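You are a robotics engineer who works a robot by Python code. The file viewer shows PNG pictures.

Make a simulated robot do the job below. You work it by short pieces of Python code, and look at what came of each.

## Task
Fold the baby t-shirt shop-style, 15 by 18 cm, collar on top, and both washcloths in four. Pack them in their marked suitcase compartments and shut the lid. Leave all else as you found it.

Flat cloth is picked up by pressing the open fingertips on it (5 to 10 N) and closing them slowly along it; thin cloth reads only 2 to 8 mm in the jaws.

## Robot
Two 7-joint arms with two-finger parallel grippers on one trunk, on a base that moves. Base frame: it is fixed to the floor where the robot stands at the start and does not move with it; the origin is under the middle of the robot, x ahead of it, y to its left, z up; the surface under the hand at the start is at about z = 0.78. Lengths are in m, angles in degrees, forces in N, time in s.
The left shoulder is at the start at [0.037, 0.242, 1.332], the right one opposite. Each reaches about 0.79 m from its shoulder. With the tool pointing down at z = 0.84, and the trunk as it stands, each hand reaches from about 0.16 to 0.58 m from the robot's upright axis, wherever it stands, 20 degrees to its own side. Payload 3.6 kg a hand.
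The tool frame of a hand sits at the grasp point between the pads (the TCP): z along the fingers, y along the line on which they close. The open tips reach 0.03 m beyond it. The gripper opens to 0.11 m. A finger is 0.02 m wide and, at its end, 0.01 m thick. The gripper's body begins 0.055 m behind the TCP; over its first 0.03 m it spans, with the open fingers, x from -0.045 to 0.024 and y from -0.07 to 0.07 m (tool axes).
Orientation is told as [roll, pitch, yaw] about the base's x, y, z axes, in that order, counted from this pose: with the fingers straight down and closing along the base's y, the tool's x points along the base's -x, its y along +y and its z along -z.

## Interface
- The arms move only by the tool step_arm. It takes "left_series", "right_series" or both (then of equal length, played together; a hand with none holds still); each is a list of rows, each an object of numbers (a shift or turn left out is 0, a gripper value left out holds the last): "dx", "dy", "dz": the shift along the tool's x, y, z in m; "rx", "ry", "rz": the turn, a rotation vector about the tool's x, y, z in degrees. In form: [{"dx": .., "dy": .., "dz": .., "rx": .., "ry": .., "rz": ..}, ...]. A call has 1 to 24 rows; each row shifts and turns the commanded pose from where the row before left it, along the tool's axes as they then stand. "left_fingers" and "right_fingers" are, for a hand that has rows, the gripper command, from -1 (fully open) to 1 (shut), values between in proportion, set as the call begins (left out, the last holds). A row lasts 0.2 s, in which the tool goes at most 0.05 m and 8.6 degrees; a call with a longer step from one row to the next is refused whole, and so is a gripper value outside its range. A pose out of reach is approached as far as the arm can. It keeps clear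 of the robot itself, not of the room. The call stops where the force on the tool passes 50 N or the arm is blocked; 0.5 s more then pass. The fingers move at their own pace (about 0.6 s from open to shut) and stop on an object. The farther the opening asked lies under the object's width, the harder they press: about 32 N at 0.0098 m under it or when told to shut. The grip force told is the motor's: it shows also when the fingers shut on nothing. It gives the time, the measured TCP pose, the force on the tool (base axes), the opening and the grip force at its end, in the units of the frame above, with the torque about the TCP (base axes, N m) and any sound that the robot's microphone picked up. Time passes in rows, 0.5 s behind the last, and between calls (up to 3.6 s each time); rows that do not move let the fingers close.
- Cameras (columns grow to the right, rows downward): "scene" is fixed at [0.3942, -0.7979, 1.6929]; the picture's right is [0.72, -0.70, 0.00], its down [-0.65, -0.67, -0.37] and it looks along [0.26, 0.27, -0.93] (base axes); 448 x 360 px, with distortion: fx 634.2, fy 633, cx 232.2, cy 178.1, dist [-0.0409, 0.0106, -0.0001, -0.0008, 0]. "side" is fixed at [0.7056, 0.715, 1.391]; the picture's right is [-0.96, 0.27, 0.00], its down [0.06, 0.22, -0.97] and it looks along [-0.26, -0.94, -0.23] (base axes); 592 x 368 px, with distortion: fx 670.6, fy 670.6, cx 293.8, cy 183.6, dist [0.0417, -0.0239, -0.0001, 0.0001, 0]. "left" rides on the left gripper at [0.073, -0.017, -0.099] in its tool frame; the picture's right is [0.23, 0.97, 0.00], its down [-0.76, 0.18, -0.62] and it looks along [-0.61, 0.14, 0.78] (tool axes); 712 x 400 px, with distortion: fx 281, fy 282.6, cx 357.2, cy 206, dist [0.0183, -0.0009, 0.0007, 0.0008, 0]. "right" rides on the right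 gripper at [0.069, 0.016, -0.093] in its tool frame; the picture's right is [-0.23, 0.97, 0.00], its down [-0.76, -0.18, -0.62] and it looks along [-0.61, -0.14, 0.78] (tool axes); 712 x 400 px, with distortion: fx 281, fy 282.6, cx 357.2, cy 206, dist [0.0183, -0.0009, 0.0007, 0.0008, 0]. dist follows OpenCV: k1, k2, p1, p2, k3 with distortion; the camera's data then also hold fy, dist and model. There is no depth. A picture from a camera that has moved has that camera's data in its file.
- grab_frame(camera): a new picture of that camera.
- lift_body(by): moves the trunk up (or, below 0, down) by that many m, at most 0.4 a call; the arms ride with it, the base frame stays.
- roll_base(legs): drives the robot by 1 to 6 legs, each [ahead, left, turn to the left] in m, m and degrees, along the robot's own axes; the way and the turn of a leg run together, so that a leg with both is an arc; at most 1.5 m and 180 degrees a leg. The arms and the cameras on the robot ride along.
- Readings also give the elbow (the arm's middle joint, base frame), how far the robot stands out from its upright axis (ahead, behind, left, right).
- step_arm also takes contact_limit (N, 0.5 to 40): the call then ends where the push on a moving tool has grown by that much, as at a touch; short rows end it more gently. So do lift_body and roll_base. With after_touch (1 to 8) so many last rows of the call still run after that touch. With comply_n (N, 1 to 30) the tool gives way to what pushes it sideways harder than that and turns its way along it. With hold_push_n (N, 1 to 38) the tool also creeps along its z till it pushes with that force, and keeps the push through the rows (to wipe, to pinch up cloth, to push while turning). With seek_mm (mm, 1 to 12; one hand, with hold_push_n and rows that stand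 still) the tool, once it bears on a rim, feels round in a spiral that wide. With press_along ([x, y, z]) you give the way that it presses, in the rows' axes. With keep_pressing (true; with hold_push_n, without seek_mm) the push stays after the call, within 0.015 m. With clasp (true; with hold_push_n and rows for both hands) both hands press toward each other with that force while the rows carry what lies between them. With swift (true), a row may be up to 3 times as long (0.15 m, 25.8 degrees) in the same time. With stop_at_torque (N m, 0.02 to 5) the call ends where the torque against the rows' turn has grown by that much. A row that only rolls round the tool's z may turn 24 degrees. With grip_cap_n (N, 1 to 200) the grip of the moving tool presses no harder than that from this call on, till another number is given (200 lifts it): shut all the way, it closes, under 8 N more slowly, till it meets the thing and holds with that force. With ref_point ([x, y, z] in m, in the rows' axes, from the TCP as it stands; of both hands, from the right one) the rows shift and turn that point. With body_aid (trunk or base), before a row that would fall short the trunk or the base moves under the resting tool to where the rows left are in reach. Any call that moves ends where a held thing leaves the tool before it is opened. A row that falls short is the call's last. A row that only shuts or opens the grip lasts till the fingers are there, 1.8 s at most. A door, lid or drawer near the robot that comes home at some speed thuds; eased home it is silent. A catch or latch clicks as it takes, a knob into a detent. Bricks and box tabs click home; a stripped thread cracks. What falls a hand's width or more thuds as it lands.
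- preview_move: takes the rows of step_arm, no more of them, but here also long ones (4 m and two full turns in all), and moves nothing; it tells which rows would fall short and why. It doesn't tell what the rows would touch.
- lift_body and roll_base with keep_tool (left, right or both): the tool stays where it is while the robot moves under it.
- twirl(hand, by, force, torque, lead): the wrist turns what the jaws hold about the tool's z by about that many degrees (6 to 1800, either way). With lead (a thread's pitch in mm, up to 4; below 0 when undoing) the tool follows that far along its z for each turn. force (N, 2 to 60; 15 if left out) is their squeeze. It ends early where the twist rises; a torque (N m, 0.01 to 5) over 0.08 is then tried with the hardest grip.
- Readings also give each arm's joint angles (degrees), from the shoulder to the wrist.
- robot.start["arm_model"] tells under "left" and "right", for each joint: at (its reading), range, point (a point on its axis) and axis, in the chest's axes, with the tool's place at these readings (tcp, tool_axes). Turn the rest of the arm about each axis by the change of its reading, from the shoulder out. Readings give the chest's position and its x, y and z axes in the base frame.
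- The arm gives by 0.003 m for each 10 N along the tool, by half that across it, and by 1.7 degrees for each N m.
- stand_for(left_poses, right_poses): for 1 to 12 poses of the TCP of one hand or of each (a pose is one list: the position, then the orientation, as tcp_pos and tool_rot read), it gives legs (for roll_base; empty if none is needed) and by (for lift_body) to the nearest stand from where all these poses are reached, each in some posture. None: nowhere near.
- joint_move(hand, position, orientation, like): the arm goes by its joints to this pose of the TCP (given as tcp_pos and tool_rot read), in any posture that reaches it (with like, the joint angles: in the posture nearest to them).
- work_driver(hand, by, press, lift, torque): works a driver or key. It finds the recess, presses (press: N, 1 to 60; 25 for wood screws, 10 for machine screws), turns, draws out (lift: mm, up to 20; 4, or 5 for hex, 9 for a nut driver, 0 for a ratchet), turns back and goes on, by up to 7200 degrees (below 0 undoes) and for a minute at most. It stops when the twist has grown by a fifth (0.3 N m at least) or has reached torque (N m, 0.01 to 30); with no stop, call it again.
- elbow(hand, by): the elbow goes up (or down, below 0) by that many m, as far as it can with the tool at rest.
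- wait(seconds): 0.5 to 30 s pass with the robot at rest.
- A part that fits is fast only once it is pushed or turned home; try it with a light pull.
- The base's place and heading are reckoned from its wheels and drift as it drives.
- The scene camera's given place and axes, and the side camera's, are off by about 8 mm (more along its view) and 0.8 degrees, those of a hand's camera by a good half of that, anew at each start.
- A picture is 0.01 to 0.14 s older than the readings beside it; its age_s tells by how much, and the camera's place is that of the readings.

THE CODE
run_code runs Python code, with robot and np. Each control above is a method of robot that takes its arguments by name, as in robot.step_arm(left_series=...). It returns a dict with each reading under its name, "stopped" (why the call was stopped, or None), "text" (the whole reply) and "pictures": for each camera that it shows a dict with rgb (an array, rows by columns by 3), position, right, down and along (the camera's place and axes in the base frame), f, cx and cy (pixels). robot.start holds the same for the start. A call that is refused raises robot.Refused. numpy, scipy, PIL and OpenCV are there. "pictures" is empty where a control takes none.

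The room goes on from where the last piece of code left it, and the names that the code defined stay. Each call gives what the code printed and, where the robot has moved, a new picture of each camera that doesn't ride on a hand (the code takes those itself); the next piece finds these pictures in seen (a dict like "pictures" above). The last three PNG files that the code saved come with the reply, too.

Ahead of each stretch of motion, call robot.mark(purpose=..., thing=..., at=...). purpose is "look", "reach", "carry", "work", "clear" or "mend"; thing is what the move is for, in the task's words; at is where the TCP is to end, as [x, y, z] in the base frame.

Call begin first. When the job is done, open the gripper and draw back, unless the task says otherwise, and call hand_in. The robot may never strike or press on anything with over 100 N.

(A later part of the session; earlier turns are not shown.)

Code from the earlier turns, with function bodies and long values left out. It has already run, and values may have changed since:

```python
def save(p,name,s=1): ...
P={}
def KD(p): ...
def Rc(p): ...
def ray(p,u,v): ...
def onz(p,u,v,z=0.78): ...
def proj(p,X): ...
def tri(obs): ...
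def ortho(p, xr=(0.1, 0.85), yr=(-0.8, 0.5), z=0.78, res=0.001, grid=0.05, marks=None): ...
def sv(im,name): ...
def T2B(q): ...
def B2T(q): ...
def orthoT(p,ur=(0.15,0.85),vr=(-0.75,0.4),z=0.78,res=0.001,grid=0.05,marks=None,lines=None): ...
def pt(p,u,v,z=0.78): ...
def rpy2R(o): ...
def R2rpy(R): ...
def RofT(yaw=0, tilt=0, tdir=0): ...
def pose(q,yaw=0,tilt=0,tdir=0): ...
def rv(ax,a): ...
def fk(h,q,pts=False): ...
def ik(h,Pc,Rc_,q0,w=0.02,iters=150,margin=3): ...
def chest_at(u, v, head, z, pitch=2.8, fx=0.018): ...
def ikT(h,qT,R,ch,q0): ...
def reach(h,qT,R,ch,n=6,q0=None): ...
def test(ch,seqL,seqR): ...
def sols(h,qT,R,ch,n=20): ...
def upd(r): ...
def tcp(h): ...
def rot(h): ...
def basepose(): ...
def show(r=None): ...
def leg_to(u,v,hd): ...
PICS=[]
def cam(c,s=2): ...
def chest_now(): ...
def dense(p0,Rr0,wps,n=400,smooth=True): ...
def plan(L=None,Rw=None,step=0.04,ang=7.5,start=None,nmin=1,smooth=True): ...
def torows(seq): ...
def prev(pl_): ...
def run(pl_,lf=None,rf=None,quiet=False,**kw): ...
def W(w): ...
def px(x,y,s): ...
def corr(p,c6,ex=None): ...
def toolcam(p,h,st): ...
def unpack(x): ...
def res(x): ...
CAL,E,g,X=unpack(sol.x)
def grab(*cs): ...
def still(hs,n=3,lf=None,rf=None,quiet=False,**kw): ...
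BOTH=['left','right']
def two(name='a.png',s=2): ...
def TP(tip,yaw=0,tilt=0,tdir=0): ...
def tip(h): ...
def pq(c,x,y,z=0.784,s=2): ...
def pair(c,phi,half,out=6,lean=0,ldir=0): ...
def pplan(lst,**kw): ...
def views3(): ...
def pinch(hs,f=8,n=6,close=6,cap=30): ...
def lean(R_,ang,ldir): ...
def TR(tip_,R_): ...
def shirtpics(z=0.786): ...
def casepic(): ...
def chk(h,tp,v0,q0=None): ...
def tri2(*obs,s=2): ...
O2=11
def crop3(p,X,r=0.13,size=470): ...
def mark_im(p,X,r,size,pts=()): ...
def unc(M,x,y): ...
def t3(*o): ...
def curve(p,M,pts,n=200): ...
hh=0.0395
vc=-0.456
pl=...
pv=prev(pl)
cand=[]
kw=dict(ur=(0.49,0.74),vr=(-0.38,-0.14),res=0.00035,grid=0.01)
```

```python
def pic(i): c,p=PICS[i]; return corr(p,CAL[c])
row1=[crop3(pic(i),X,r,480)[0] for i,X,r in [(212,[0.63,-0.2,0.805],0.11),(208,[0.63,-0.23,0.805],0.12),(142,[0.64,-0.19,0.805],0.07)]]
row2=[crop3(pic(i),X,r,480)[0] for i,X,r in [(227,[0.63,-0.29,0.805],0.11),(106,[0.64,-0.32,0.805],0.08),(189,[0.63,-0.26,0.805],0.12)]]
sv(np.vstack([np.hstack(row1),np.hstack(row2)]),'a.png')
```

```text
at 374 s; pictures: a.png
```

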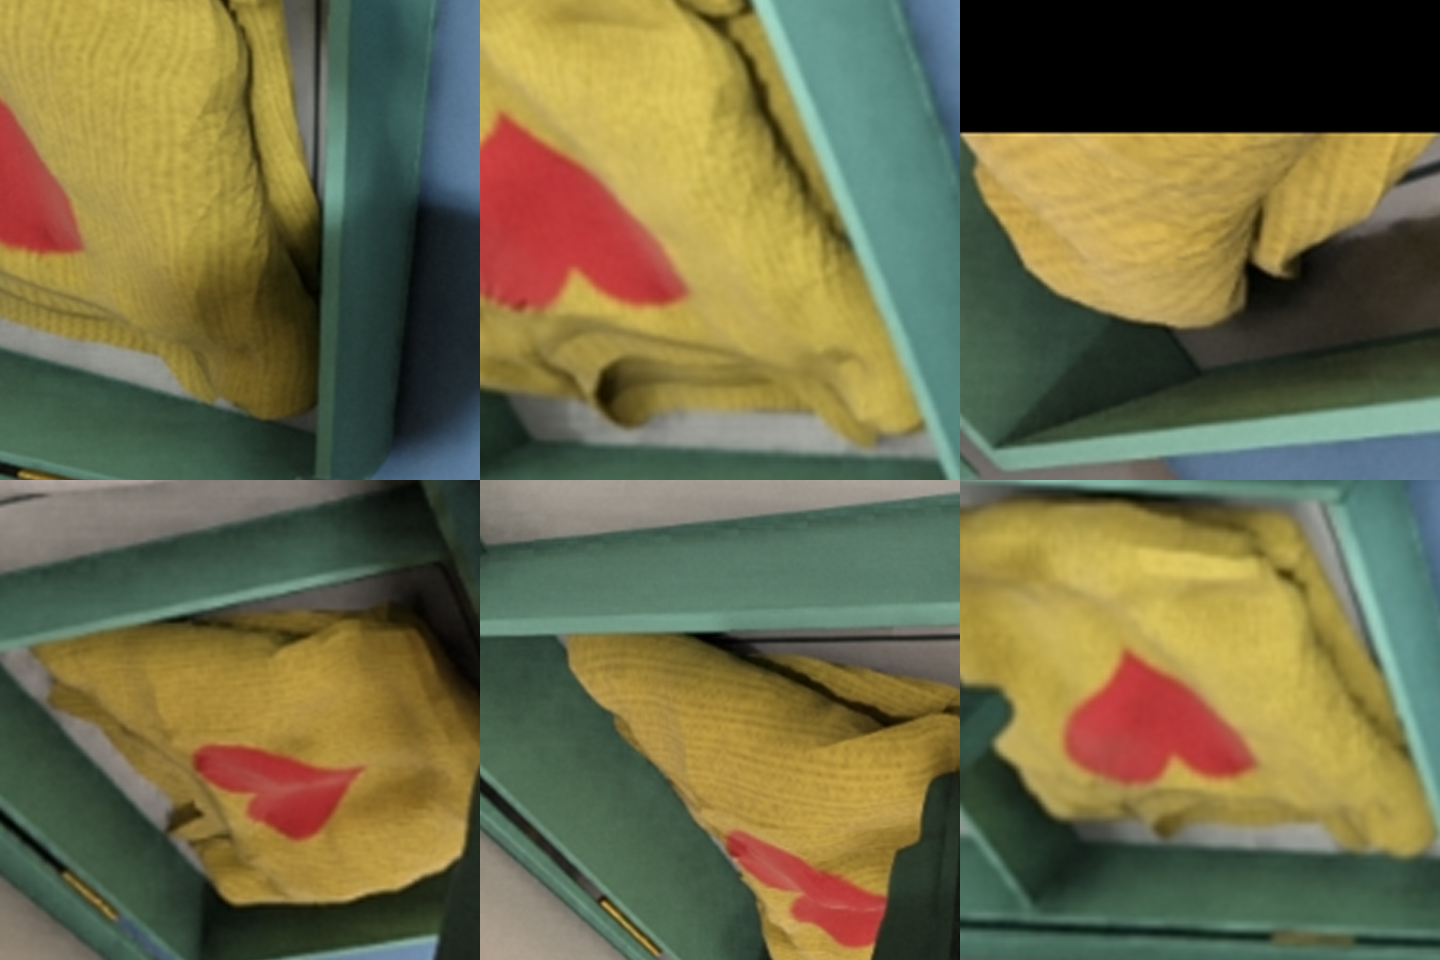

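```python
robot.mark(purpose='reach',thing='t-shirt shoulders',at=list(T2B([0.66,-0.161,0.82])))
Lw=[TP([0.58,-0.25,0.935],-45,14,0),TP([0.652,-0.161,0.865],0,25,0)]
Rw=[TP([0.58,-0.44,0.935],45,14,0),TP([0.652,-0.357,0.865],0,25,0)]
full=plan(Lw+[TP([0.674,-0.161,0.793],0,25,0),TP([0.674,-0.176,0.793],0,25,0)],Rw+[TP([0.674,-0.357,0.793],0,25,0),TP([0.674,-0.342,0.793],0,25,0)])
pv=prev(full)
if 'every row' in pv['text']:
    run(plan(Lw,Rw),lf=W(0.016),rf=W(0.016))
    views3()
    kw=dict(ur=(0.58,0.76),vr=(-0.42,-0.10),res=0.00045,grid=0.01)
    sv(np.vstack([np.hstack([orthoT(P['left'],z=z,**kw),orthoT(P['right'],z=z,**kw)]) for z in (0.833,0.803)]),'c.png')
```

```text
preview 15 rows: every row is in reach
stopped: None | t 377.1
left T [ 0.64   -0.1599  0.892 ] z [ 0.42  0.   -0.91] x [-0.91 -0.   -0.42] F [ 0.6  0.4 -0.2] w 0.0156 gf 0.1 q [ 82  35 -83  81  80 -81  74] el [0.34 0.03 1.1 ]
right T [ 0.6401 -0.3575  0.8917] z [ 0.42 -0.   -0.91] x [-0.91  0.   -0.42] F [-0.3 -0.   0.1] w 0.016 gf 0.1 q [ 85   0 -87  57  79 -86  87] el [ 0.38 -0.58  1.1 ]
base [ 0.005 -0.374 -0.3  ] chest [ 0.059 -0.371  1.174] pitch 9.2
at 377 s; pictures: scene, side, a.png, b.png, c.png
```

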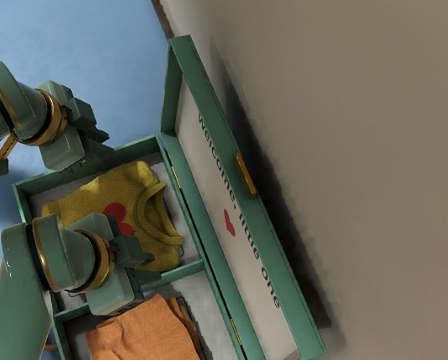

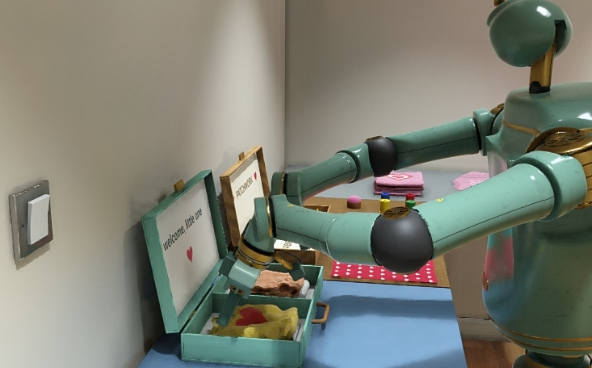

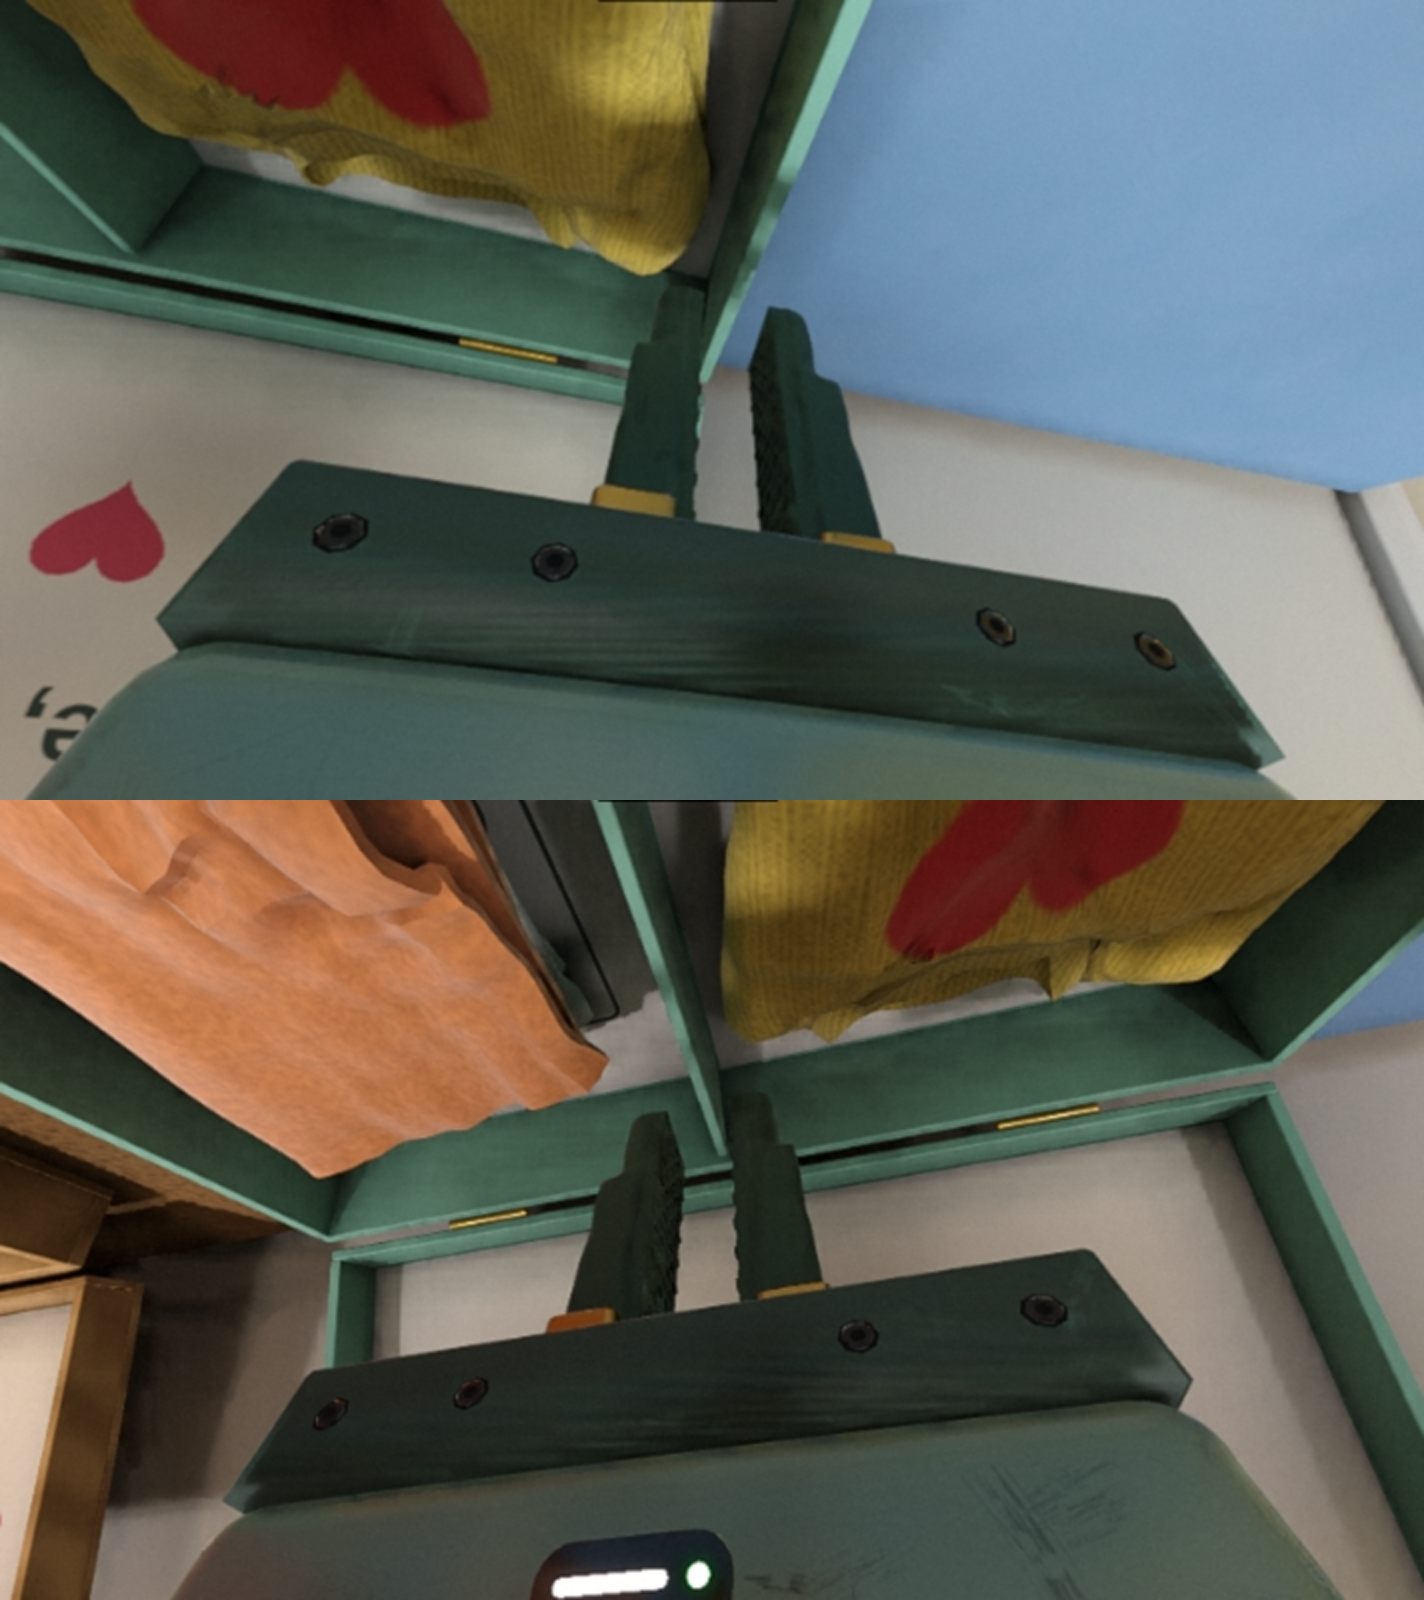

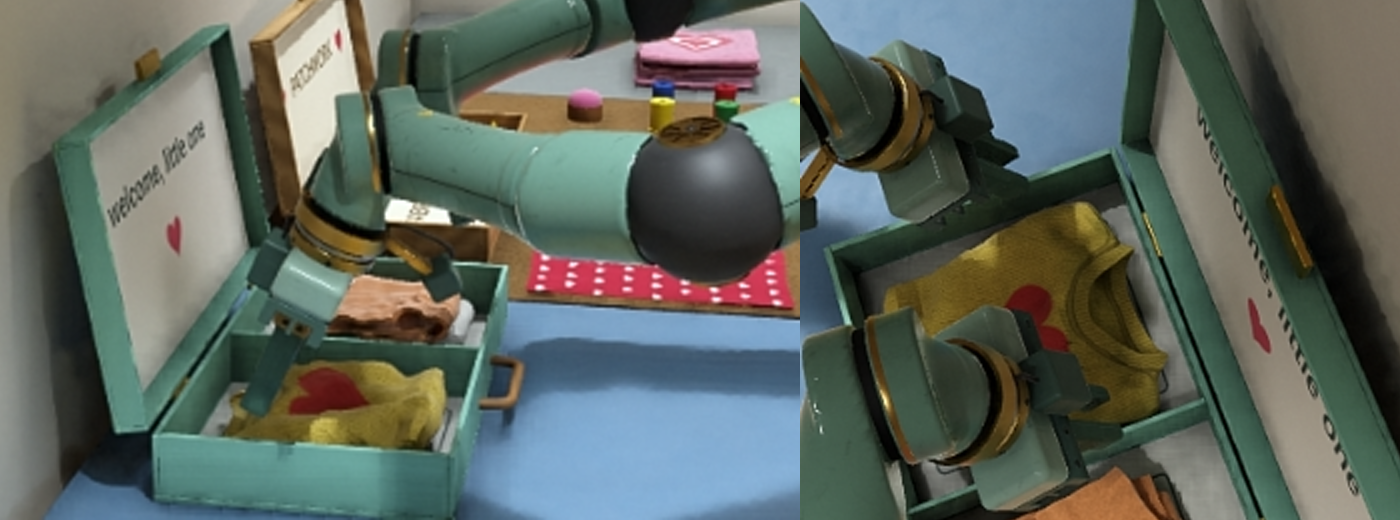

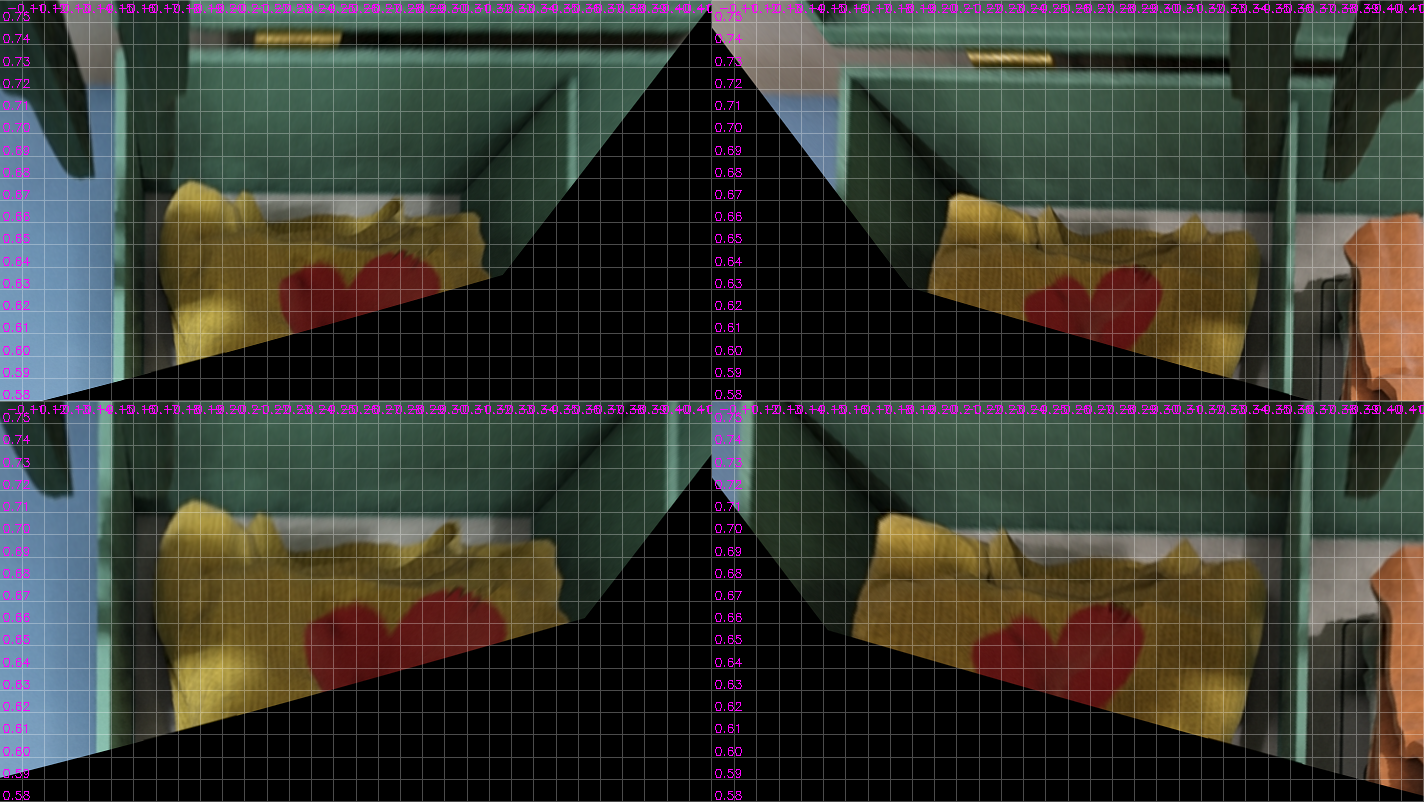

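```python
Lw=[TP([0.660,-0.1525,0.848],0,25,0),TP([0.682,-0.1525,0.794],0,25,0)]
Rw=[TP([0.656,-0.3632,0.848],0,25,0),TP([0.676,-0.3632,0.794],0,25,0)]
pl=plan(Lw,Rw,step=0.012,smooth=False)
pv=prev(pl)
if 'every row' in pv['text']:
    run(pl,contact_limit=5)
    views3()
```

```text
preview 7 rows: every row is in reach
stopped: None | t 380.5
left T [ 0.6682 -0.1534  0.822 ] z [ 0.42 -0.   -0.91] x [-0.91  0.   -0.42] F [ 0.7  0.7 -0.5] w 0.0156 gf 0.1 q [ 76  28 -82  64  75 -69  62] el [ 0.35 -0.01  1.06]
right T [ 0.6638 -0.363   0.8209] z [ 0.42  0.   -0.91] x [-0.91 -0.   -0.42] F [-0.  -0.2  0.1] w 0.016 gf 0.1 q [ 79  -9 -87  34  73 -71  71] el [ 0.36 -0.54  1.07]
base [ 0.005 -0.374 -0.3  ] chest [ 0.059 -0.37   1.174] pitch 9.2
at 381 s; pictures: scene, side, a.png, b.png
```

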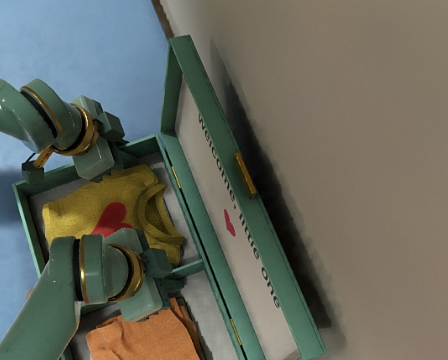

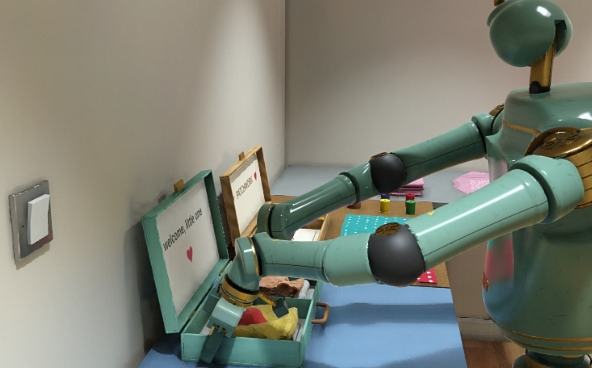

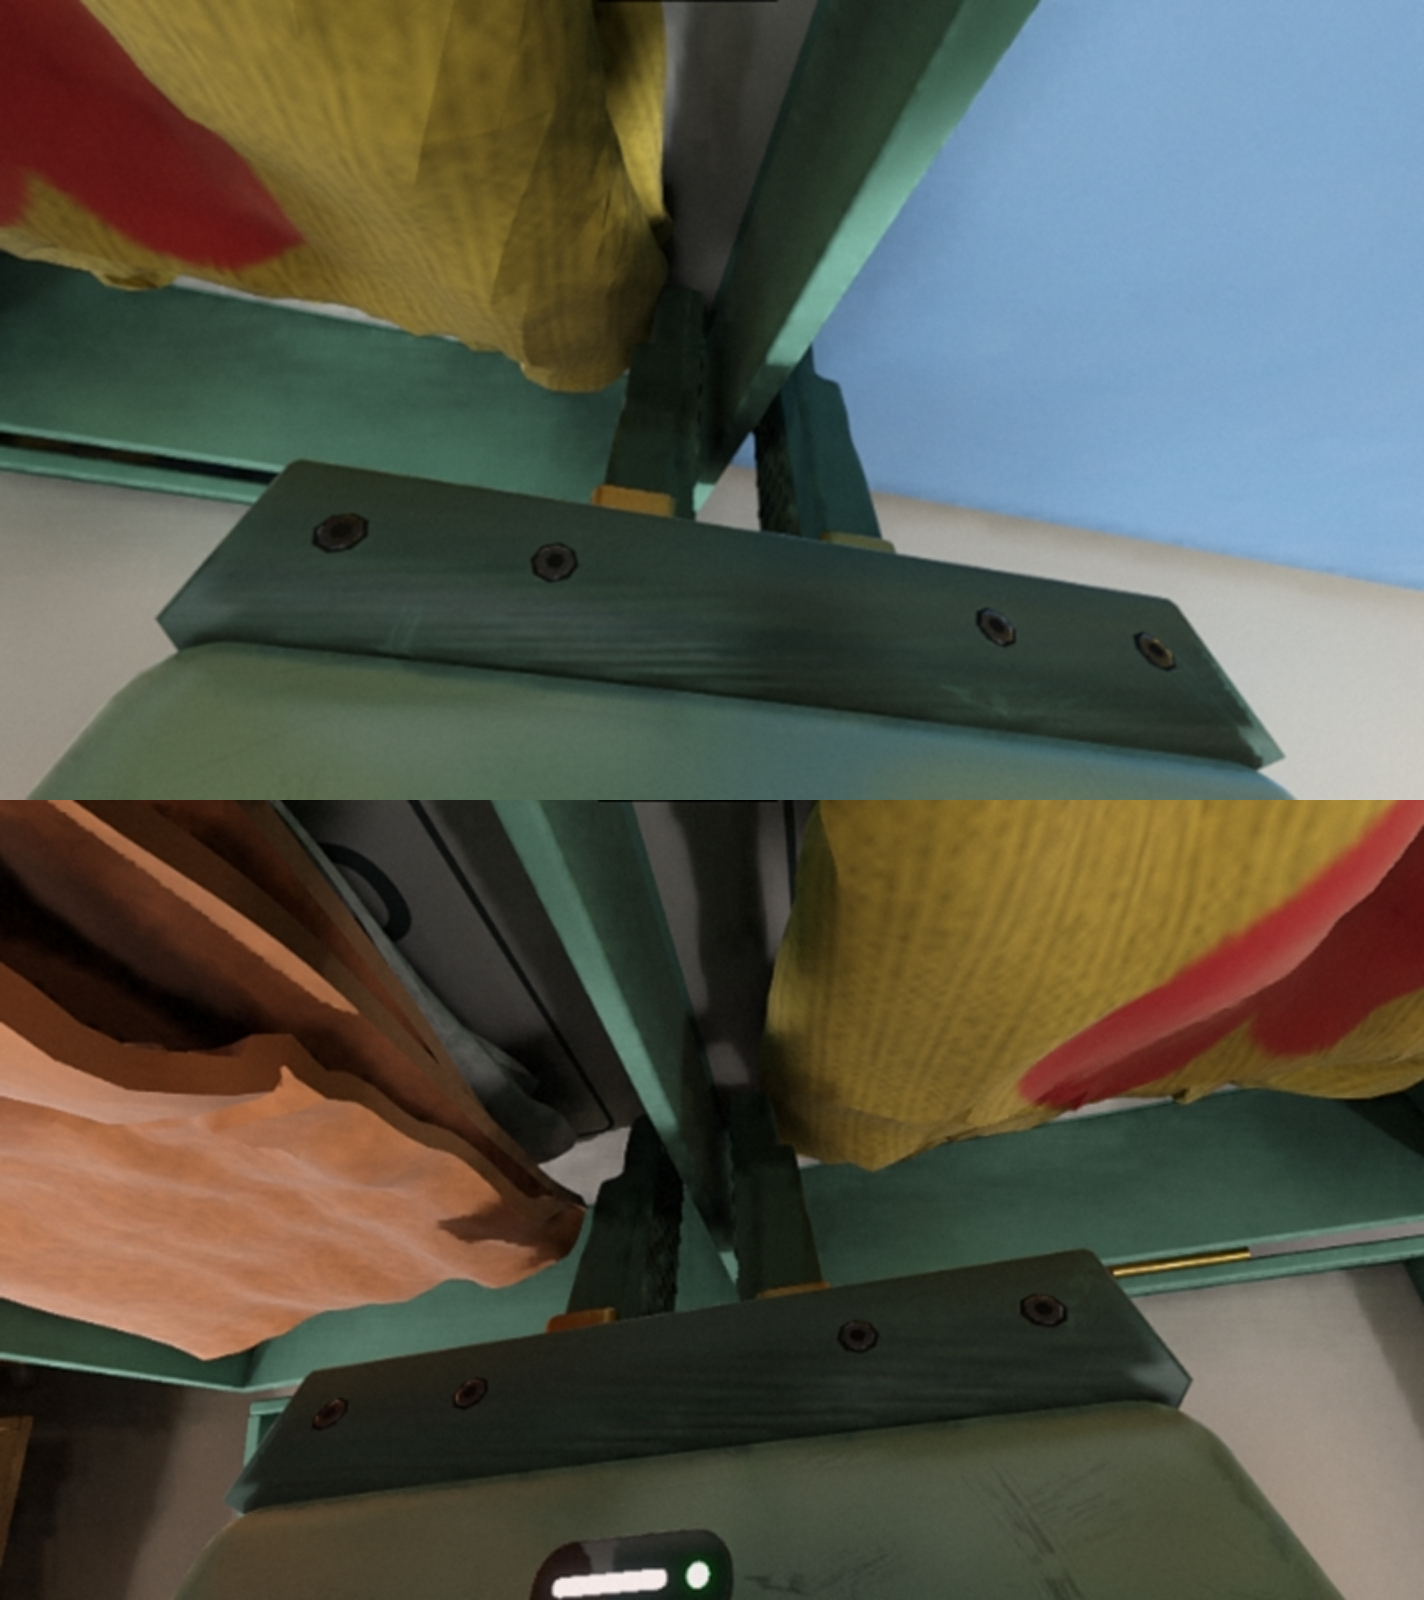

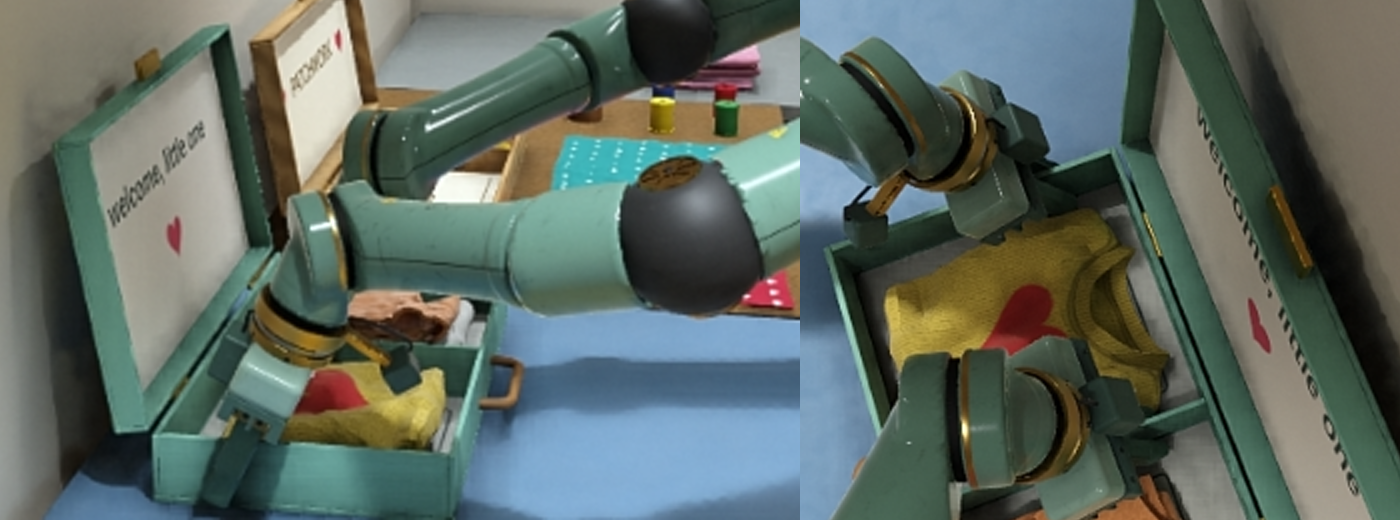

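```python
robot.mark(purpose='work',thing='tuck t-shirt shoulders in',at=list(T2B([0.668,-0.164,0.82])))
def sq(vl,vr,w,z=0.793,n=2):
    return run(plan([TP([0.681,vl,z],0,25,0)],[TP([0.676,vr,z],0,25,0)],step=0.006,nmin=n),lf=W(w),rf=W(w),quiet=True,contact_limit=6)
sq(-0.1565,-0.3575,0.016,n=1); r=sq(-0.1630,-0.3510,0.029); show(r)
views3()
```

```text
stopped: None | t 382.0
left T [ 0.6679 -0.1619  0.8202] z [ 0.43 -0.   -0.9 ] x [-0.9  -0.   -0.43] F [0.5 2.3 1.3] w 0.0292 gf 0.0 q [ 76  27 -82  64  74 -69  63] el [ 0.35 -0.01  1.06]
right T [ 0.6639 -0.3513  0.8202] z [ 0.42  0.   -0.91] x [-0.91 -0.   -0.42] F [ 0.4 -0.4  0.1] w 0.0292 gf 0.0 q [ 79 -12 -86  28  73 -69  69] el [ 0.36 -0.52  1.07]
base [ 0.005 -0.374 -0.3  ] chest [ 0.059 -0.37   1.174] pitch 9.2
at 383 s; pictures: scene, side, a.png, b.png
```

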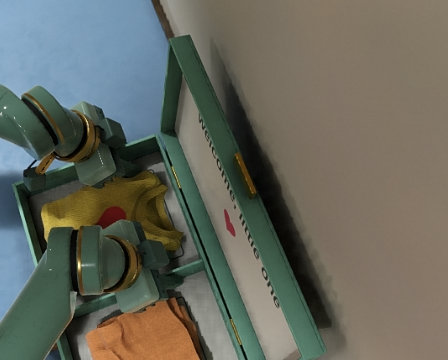

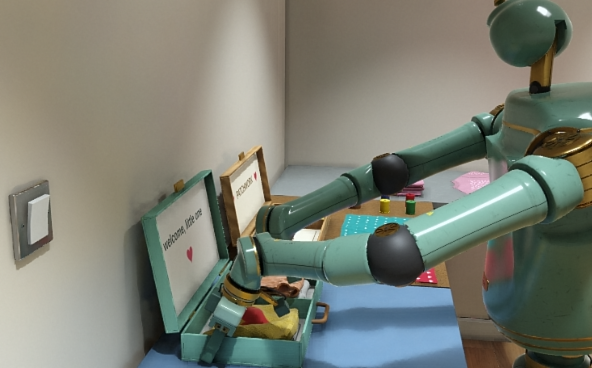

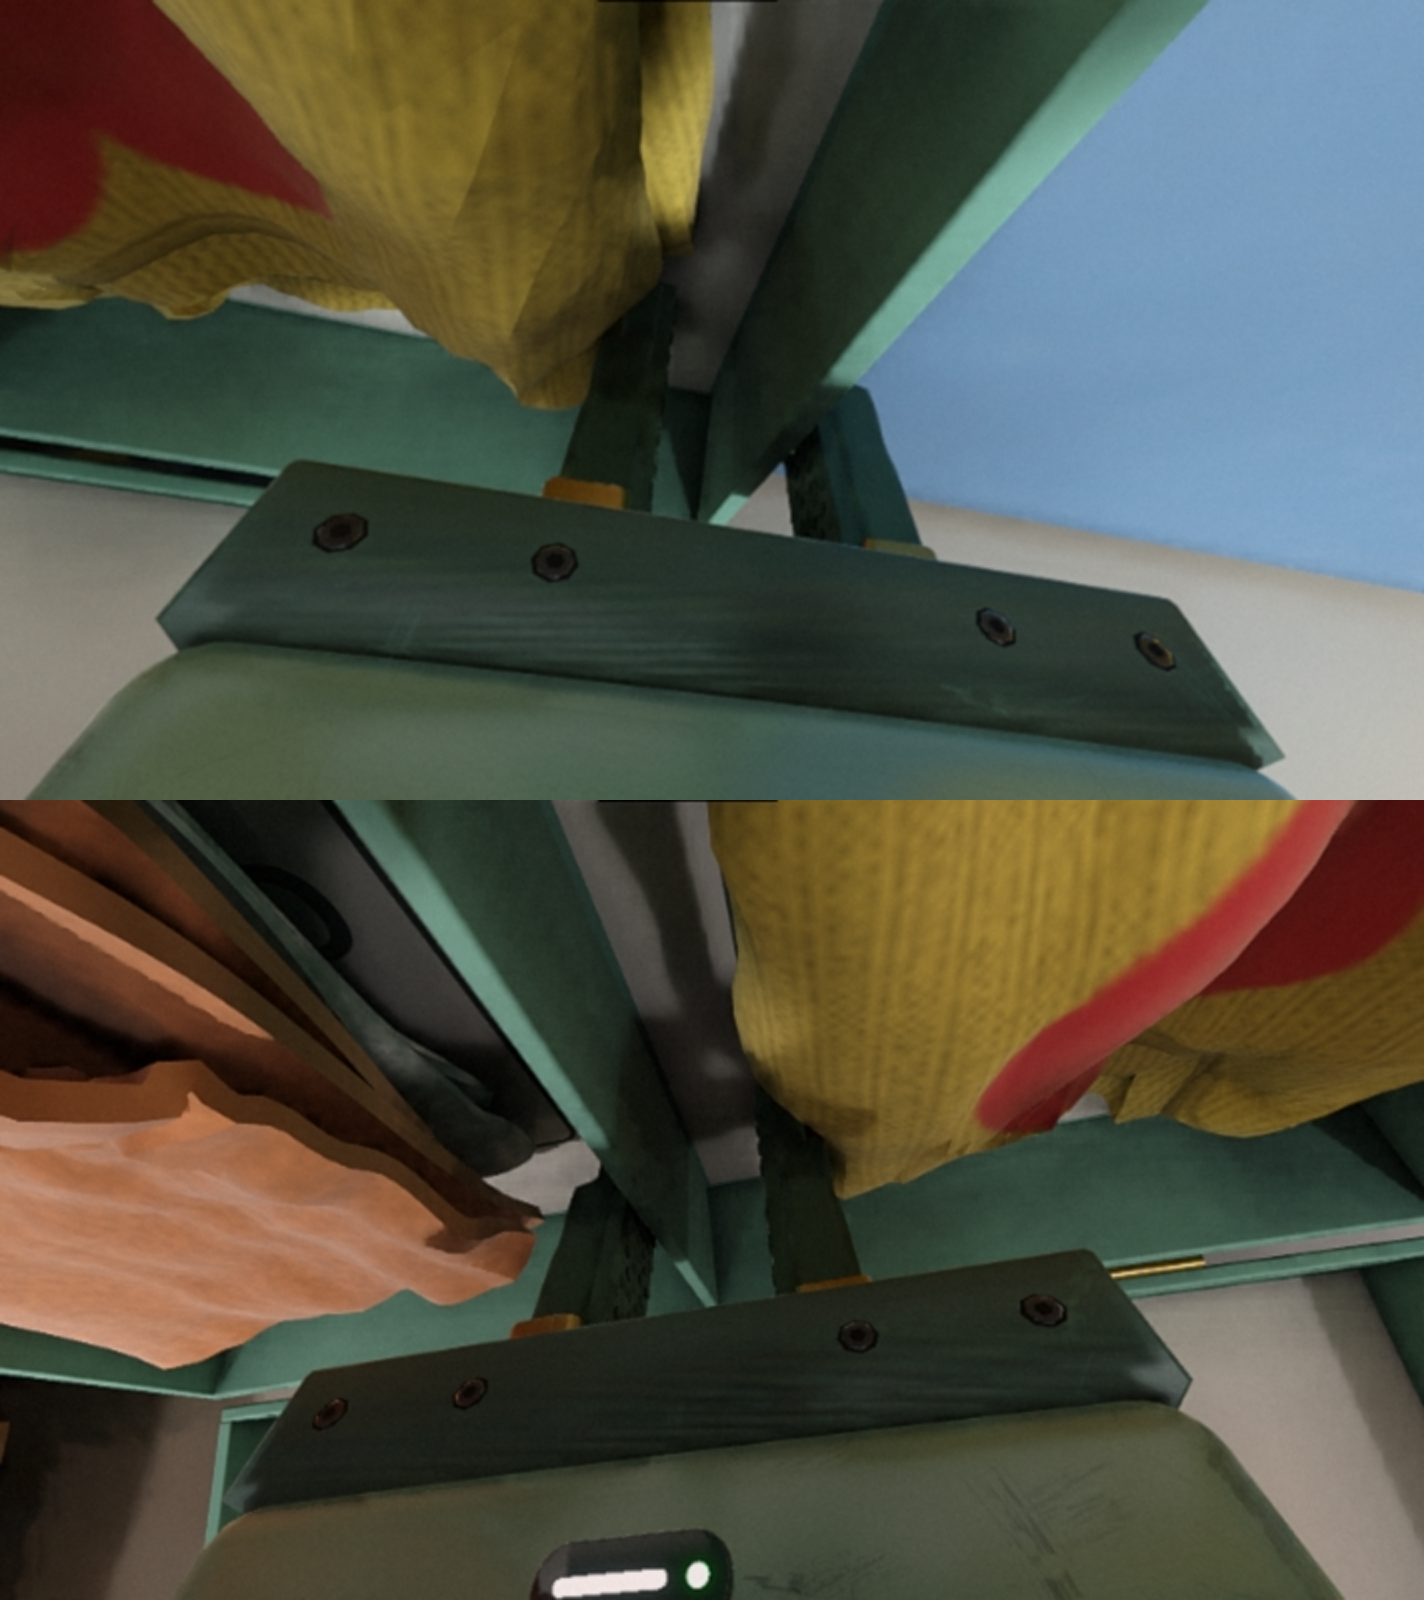

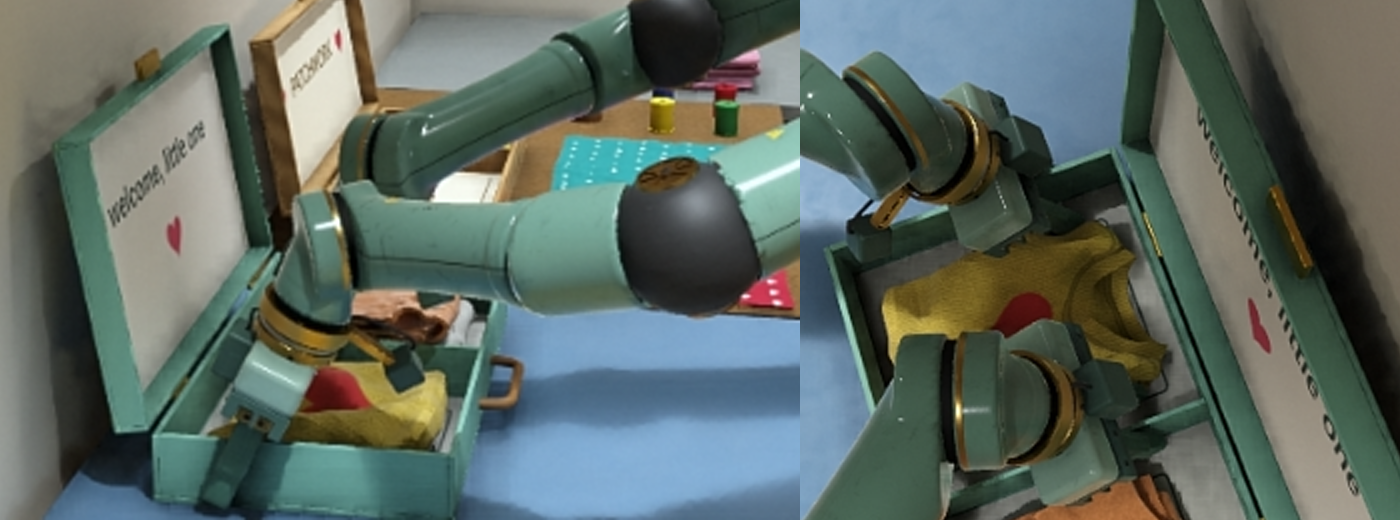

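```python
sq(-0.1535,-0.3605,0.029,n=2); r=still(BOTH,2,lf=W(0.016),rf=W(0.016))
views3()
kw=dict(ur=(0.49,0.74),vr=(-0.38,-0.14),res=0.00035,grid=0.01)
sv(orthoT(P['scene'],z=0.803,**kw),'c.png')
```

```text
stopped: None | t 386.6
left T [ 0.6686 -0.1549  0.8203] z [ 0.42  0.   -0.91] x [-0.91  0.   -0.42] F [ 1.  -0.5  1.3] w 0.016 gf 0.6 q [ 76  28 -82  64  75 -69  62] el [ 0.35 -0.01  1.06]
right T [ 0.6631 -0.361   0.8203] z [ 0.42  0.   -0.91] x [-0.91 -0.   -0.42] F [ 0.1 -0.4  0. ] w 0.016 gf 0.1 q [ 79  -9 -86  34  73 -71  71] el [ 0.36 -0.53  1.07]
base [ 0.005 -0.374 -0.3  ] chest [ 0.059 -0.371  1.174] pitch 9.2
at 387 s; pictures: scene, side, a.png, b.png, c.png
```

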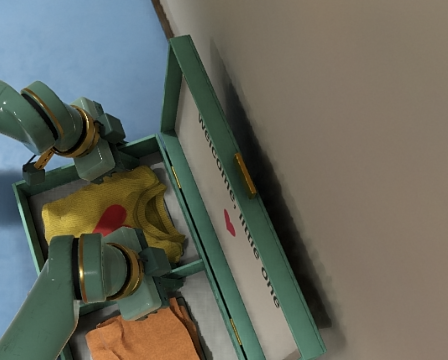

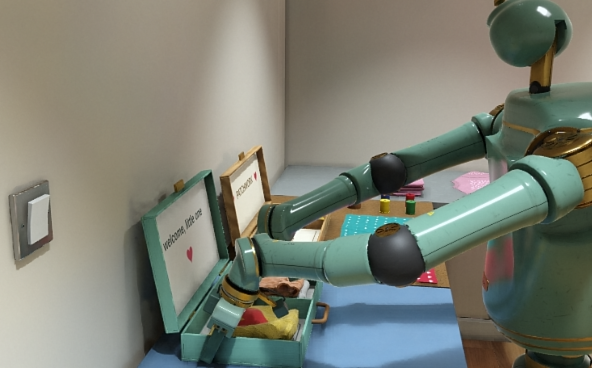

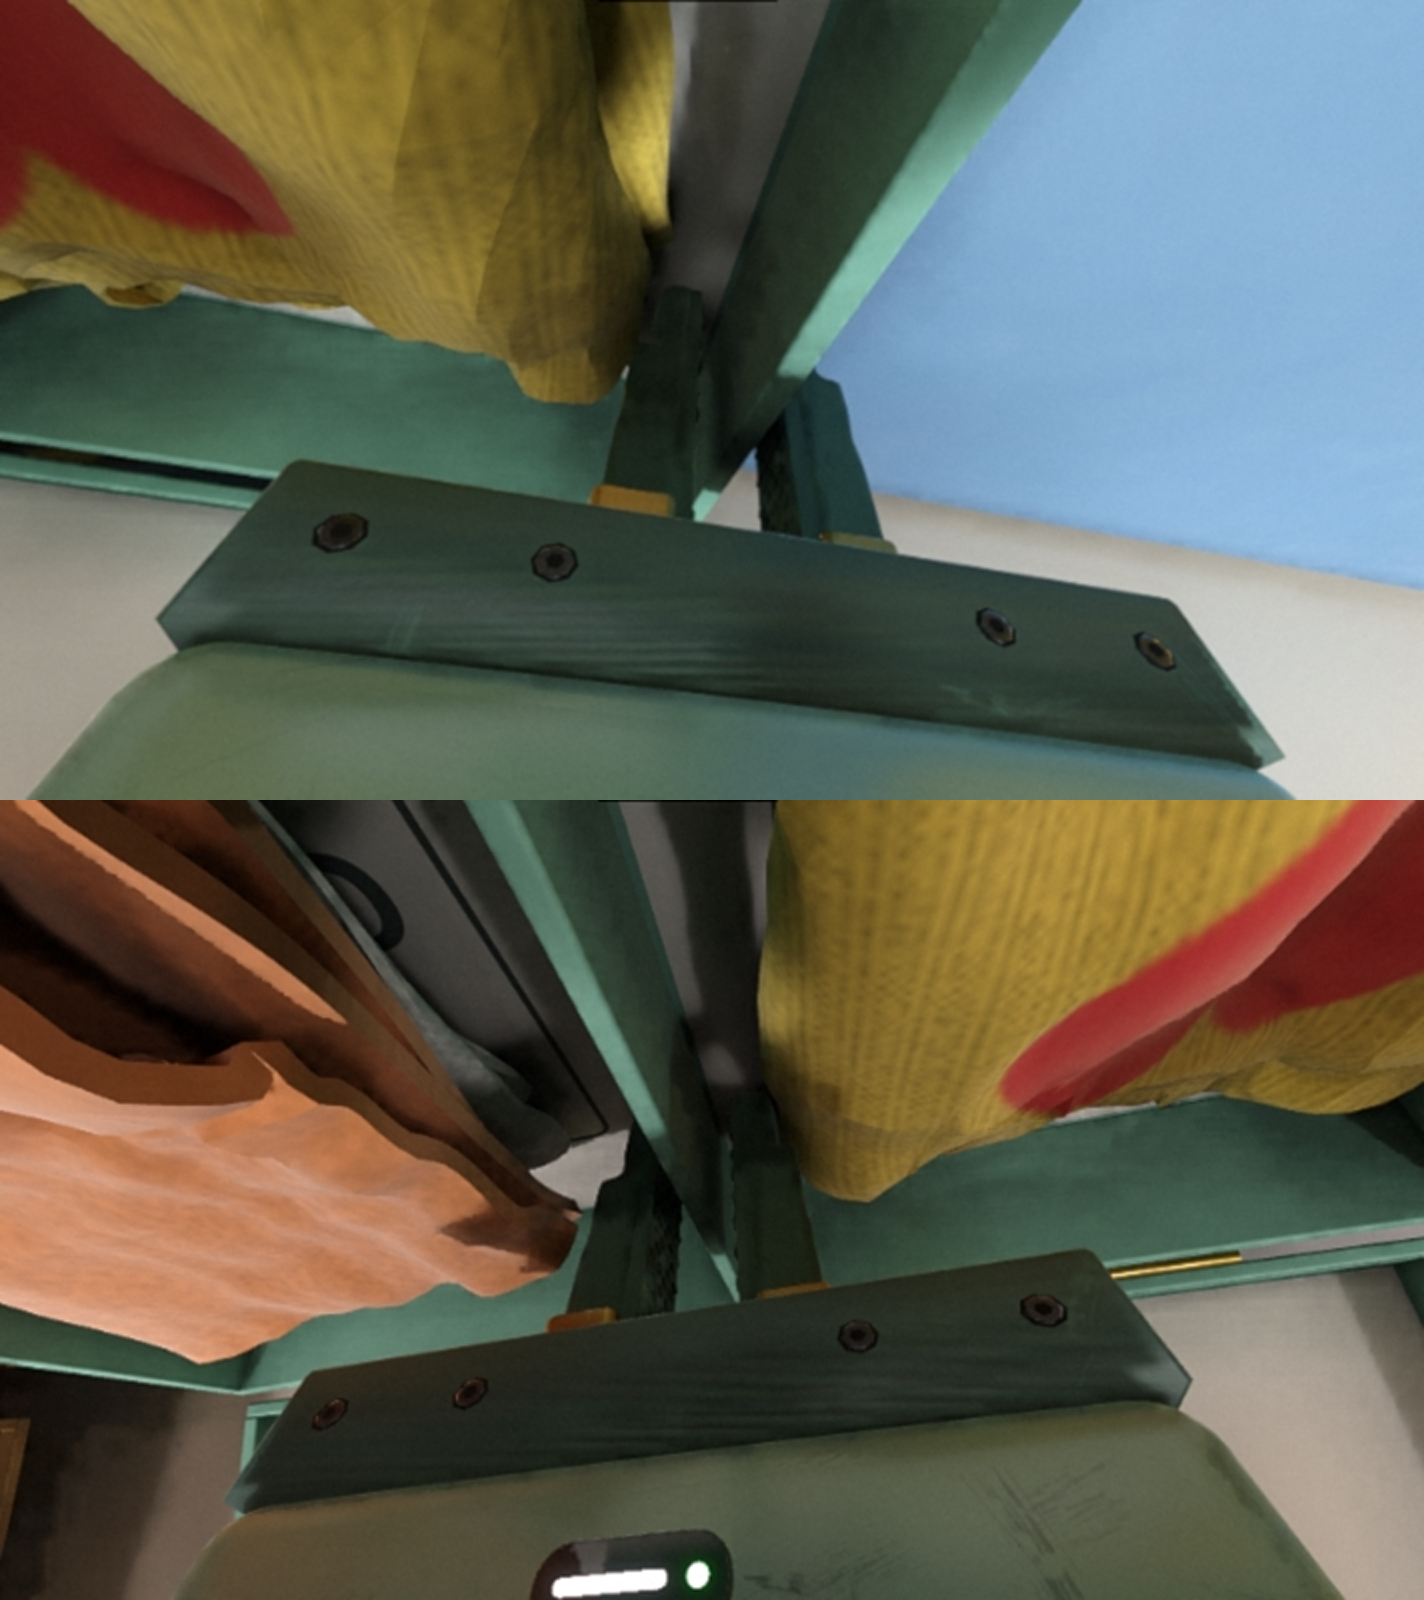

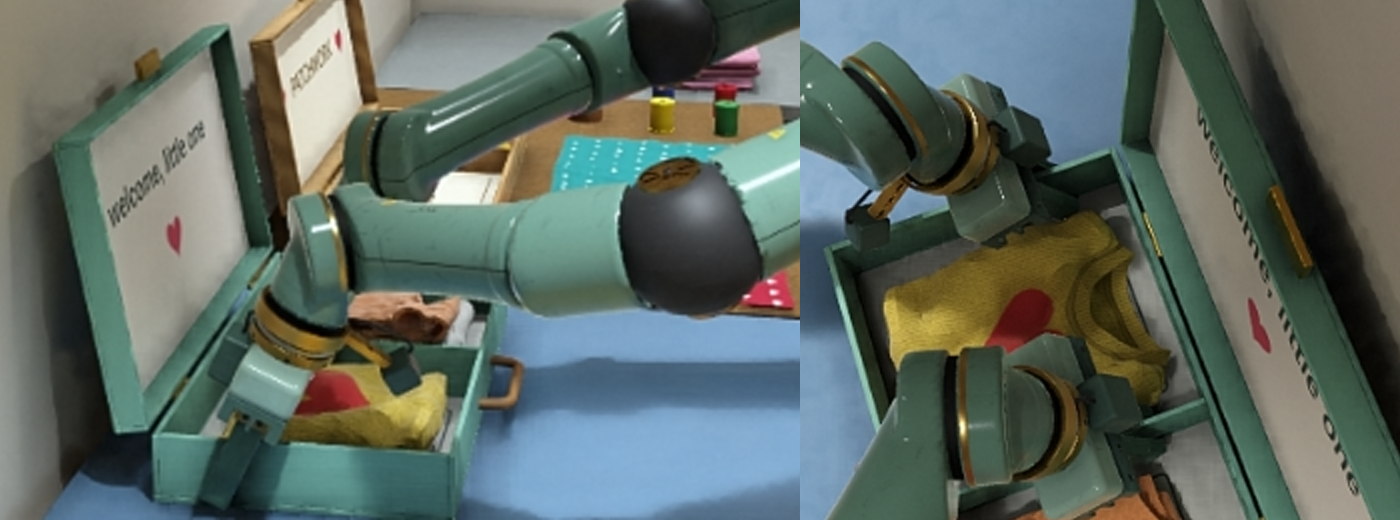

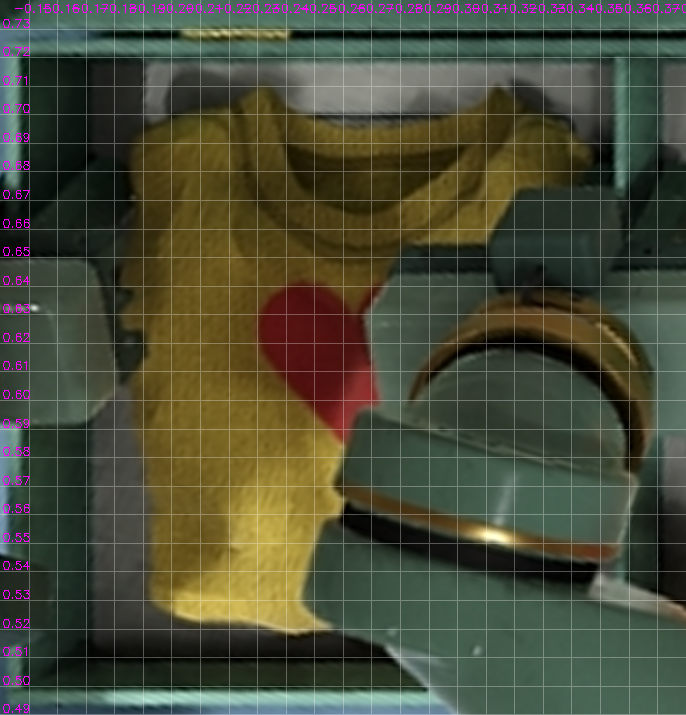

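```python
pv=prev(plan([TP([0.681,-0.170,0.794],0,25,0)],[TP([0.674,-0.342,0.794],0,25,0)]))
if 'every row' in pv['text']:
    def sq(vl,vr,w,z=0.794,n=2,**k):
        return run(plan([TP([0.681,vl,z],0,25,0)],[TP([0.674,vr,z],0,25,0)],step=0.006,nmin=n),lf=W(w),rf=W(w),quiet=True,**k)
    sq(-0.1605,-0.3520,0.029,contact_limit=6); r=sq(-0.1695,-0.3425,0.048,contact_limit=6); show(r)
    views3()
```

```text
preview 1 rows: every row is in reach
stopped: None | t 388.4
left T [ 0.6686 -0.1704  0.8215] z [ 0.43  0.   -0.9 ] x [-0.9  -0.01 -0.43] F [ 0.7  0.5 -0.3] w 0.0478 gf 0.1 q [ 76  26 -82  64  74 -70  65] el [ 0.35 -0.02  1.06]
right T [ 0.6608 -0.3431  0.8217] z [ 0.42 -0.   -0.91] x [-0.91  0.   -0.42] F [ 0.1 -0.6  0. ] w 0.048 gf 0.0 q [ 79 -14 -86  27  72 -70  69] el [ 0.36 -0.51  1.07]
base [ 0.005 -0.374 -0.3  ] chest [ 0.059 -0.371  1.174] pitch 9.2
at 388 s; pictures: scene, side, a.png, b.png
```

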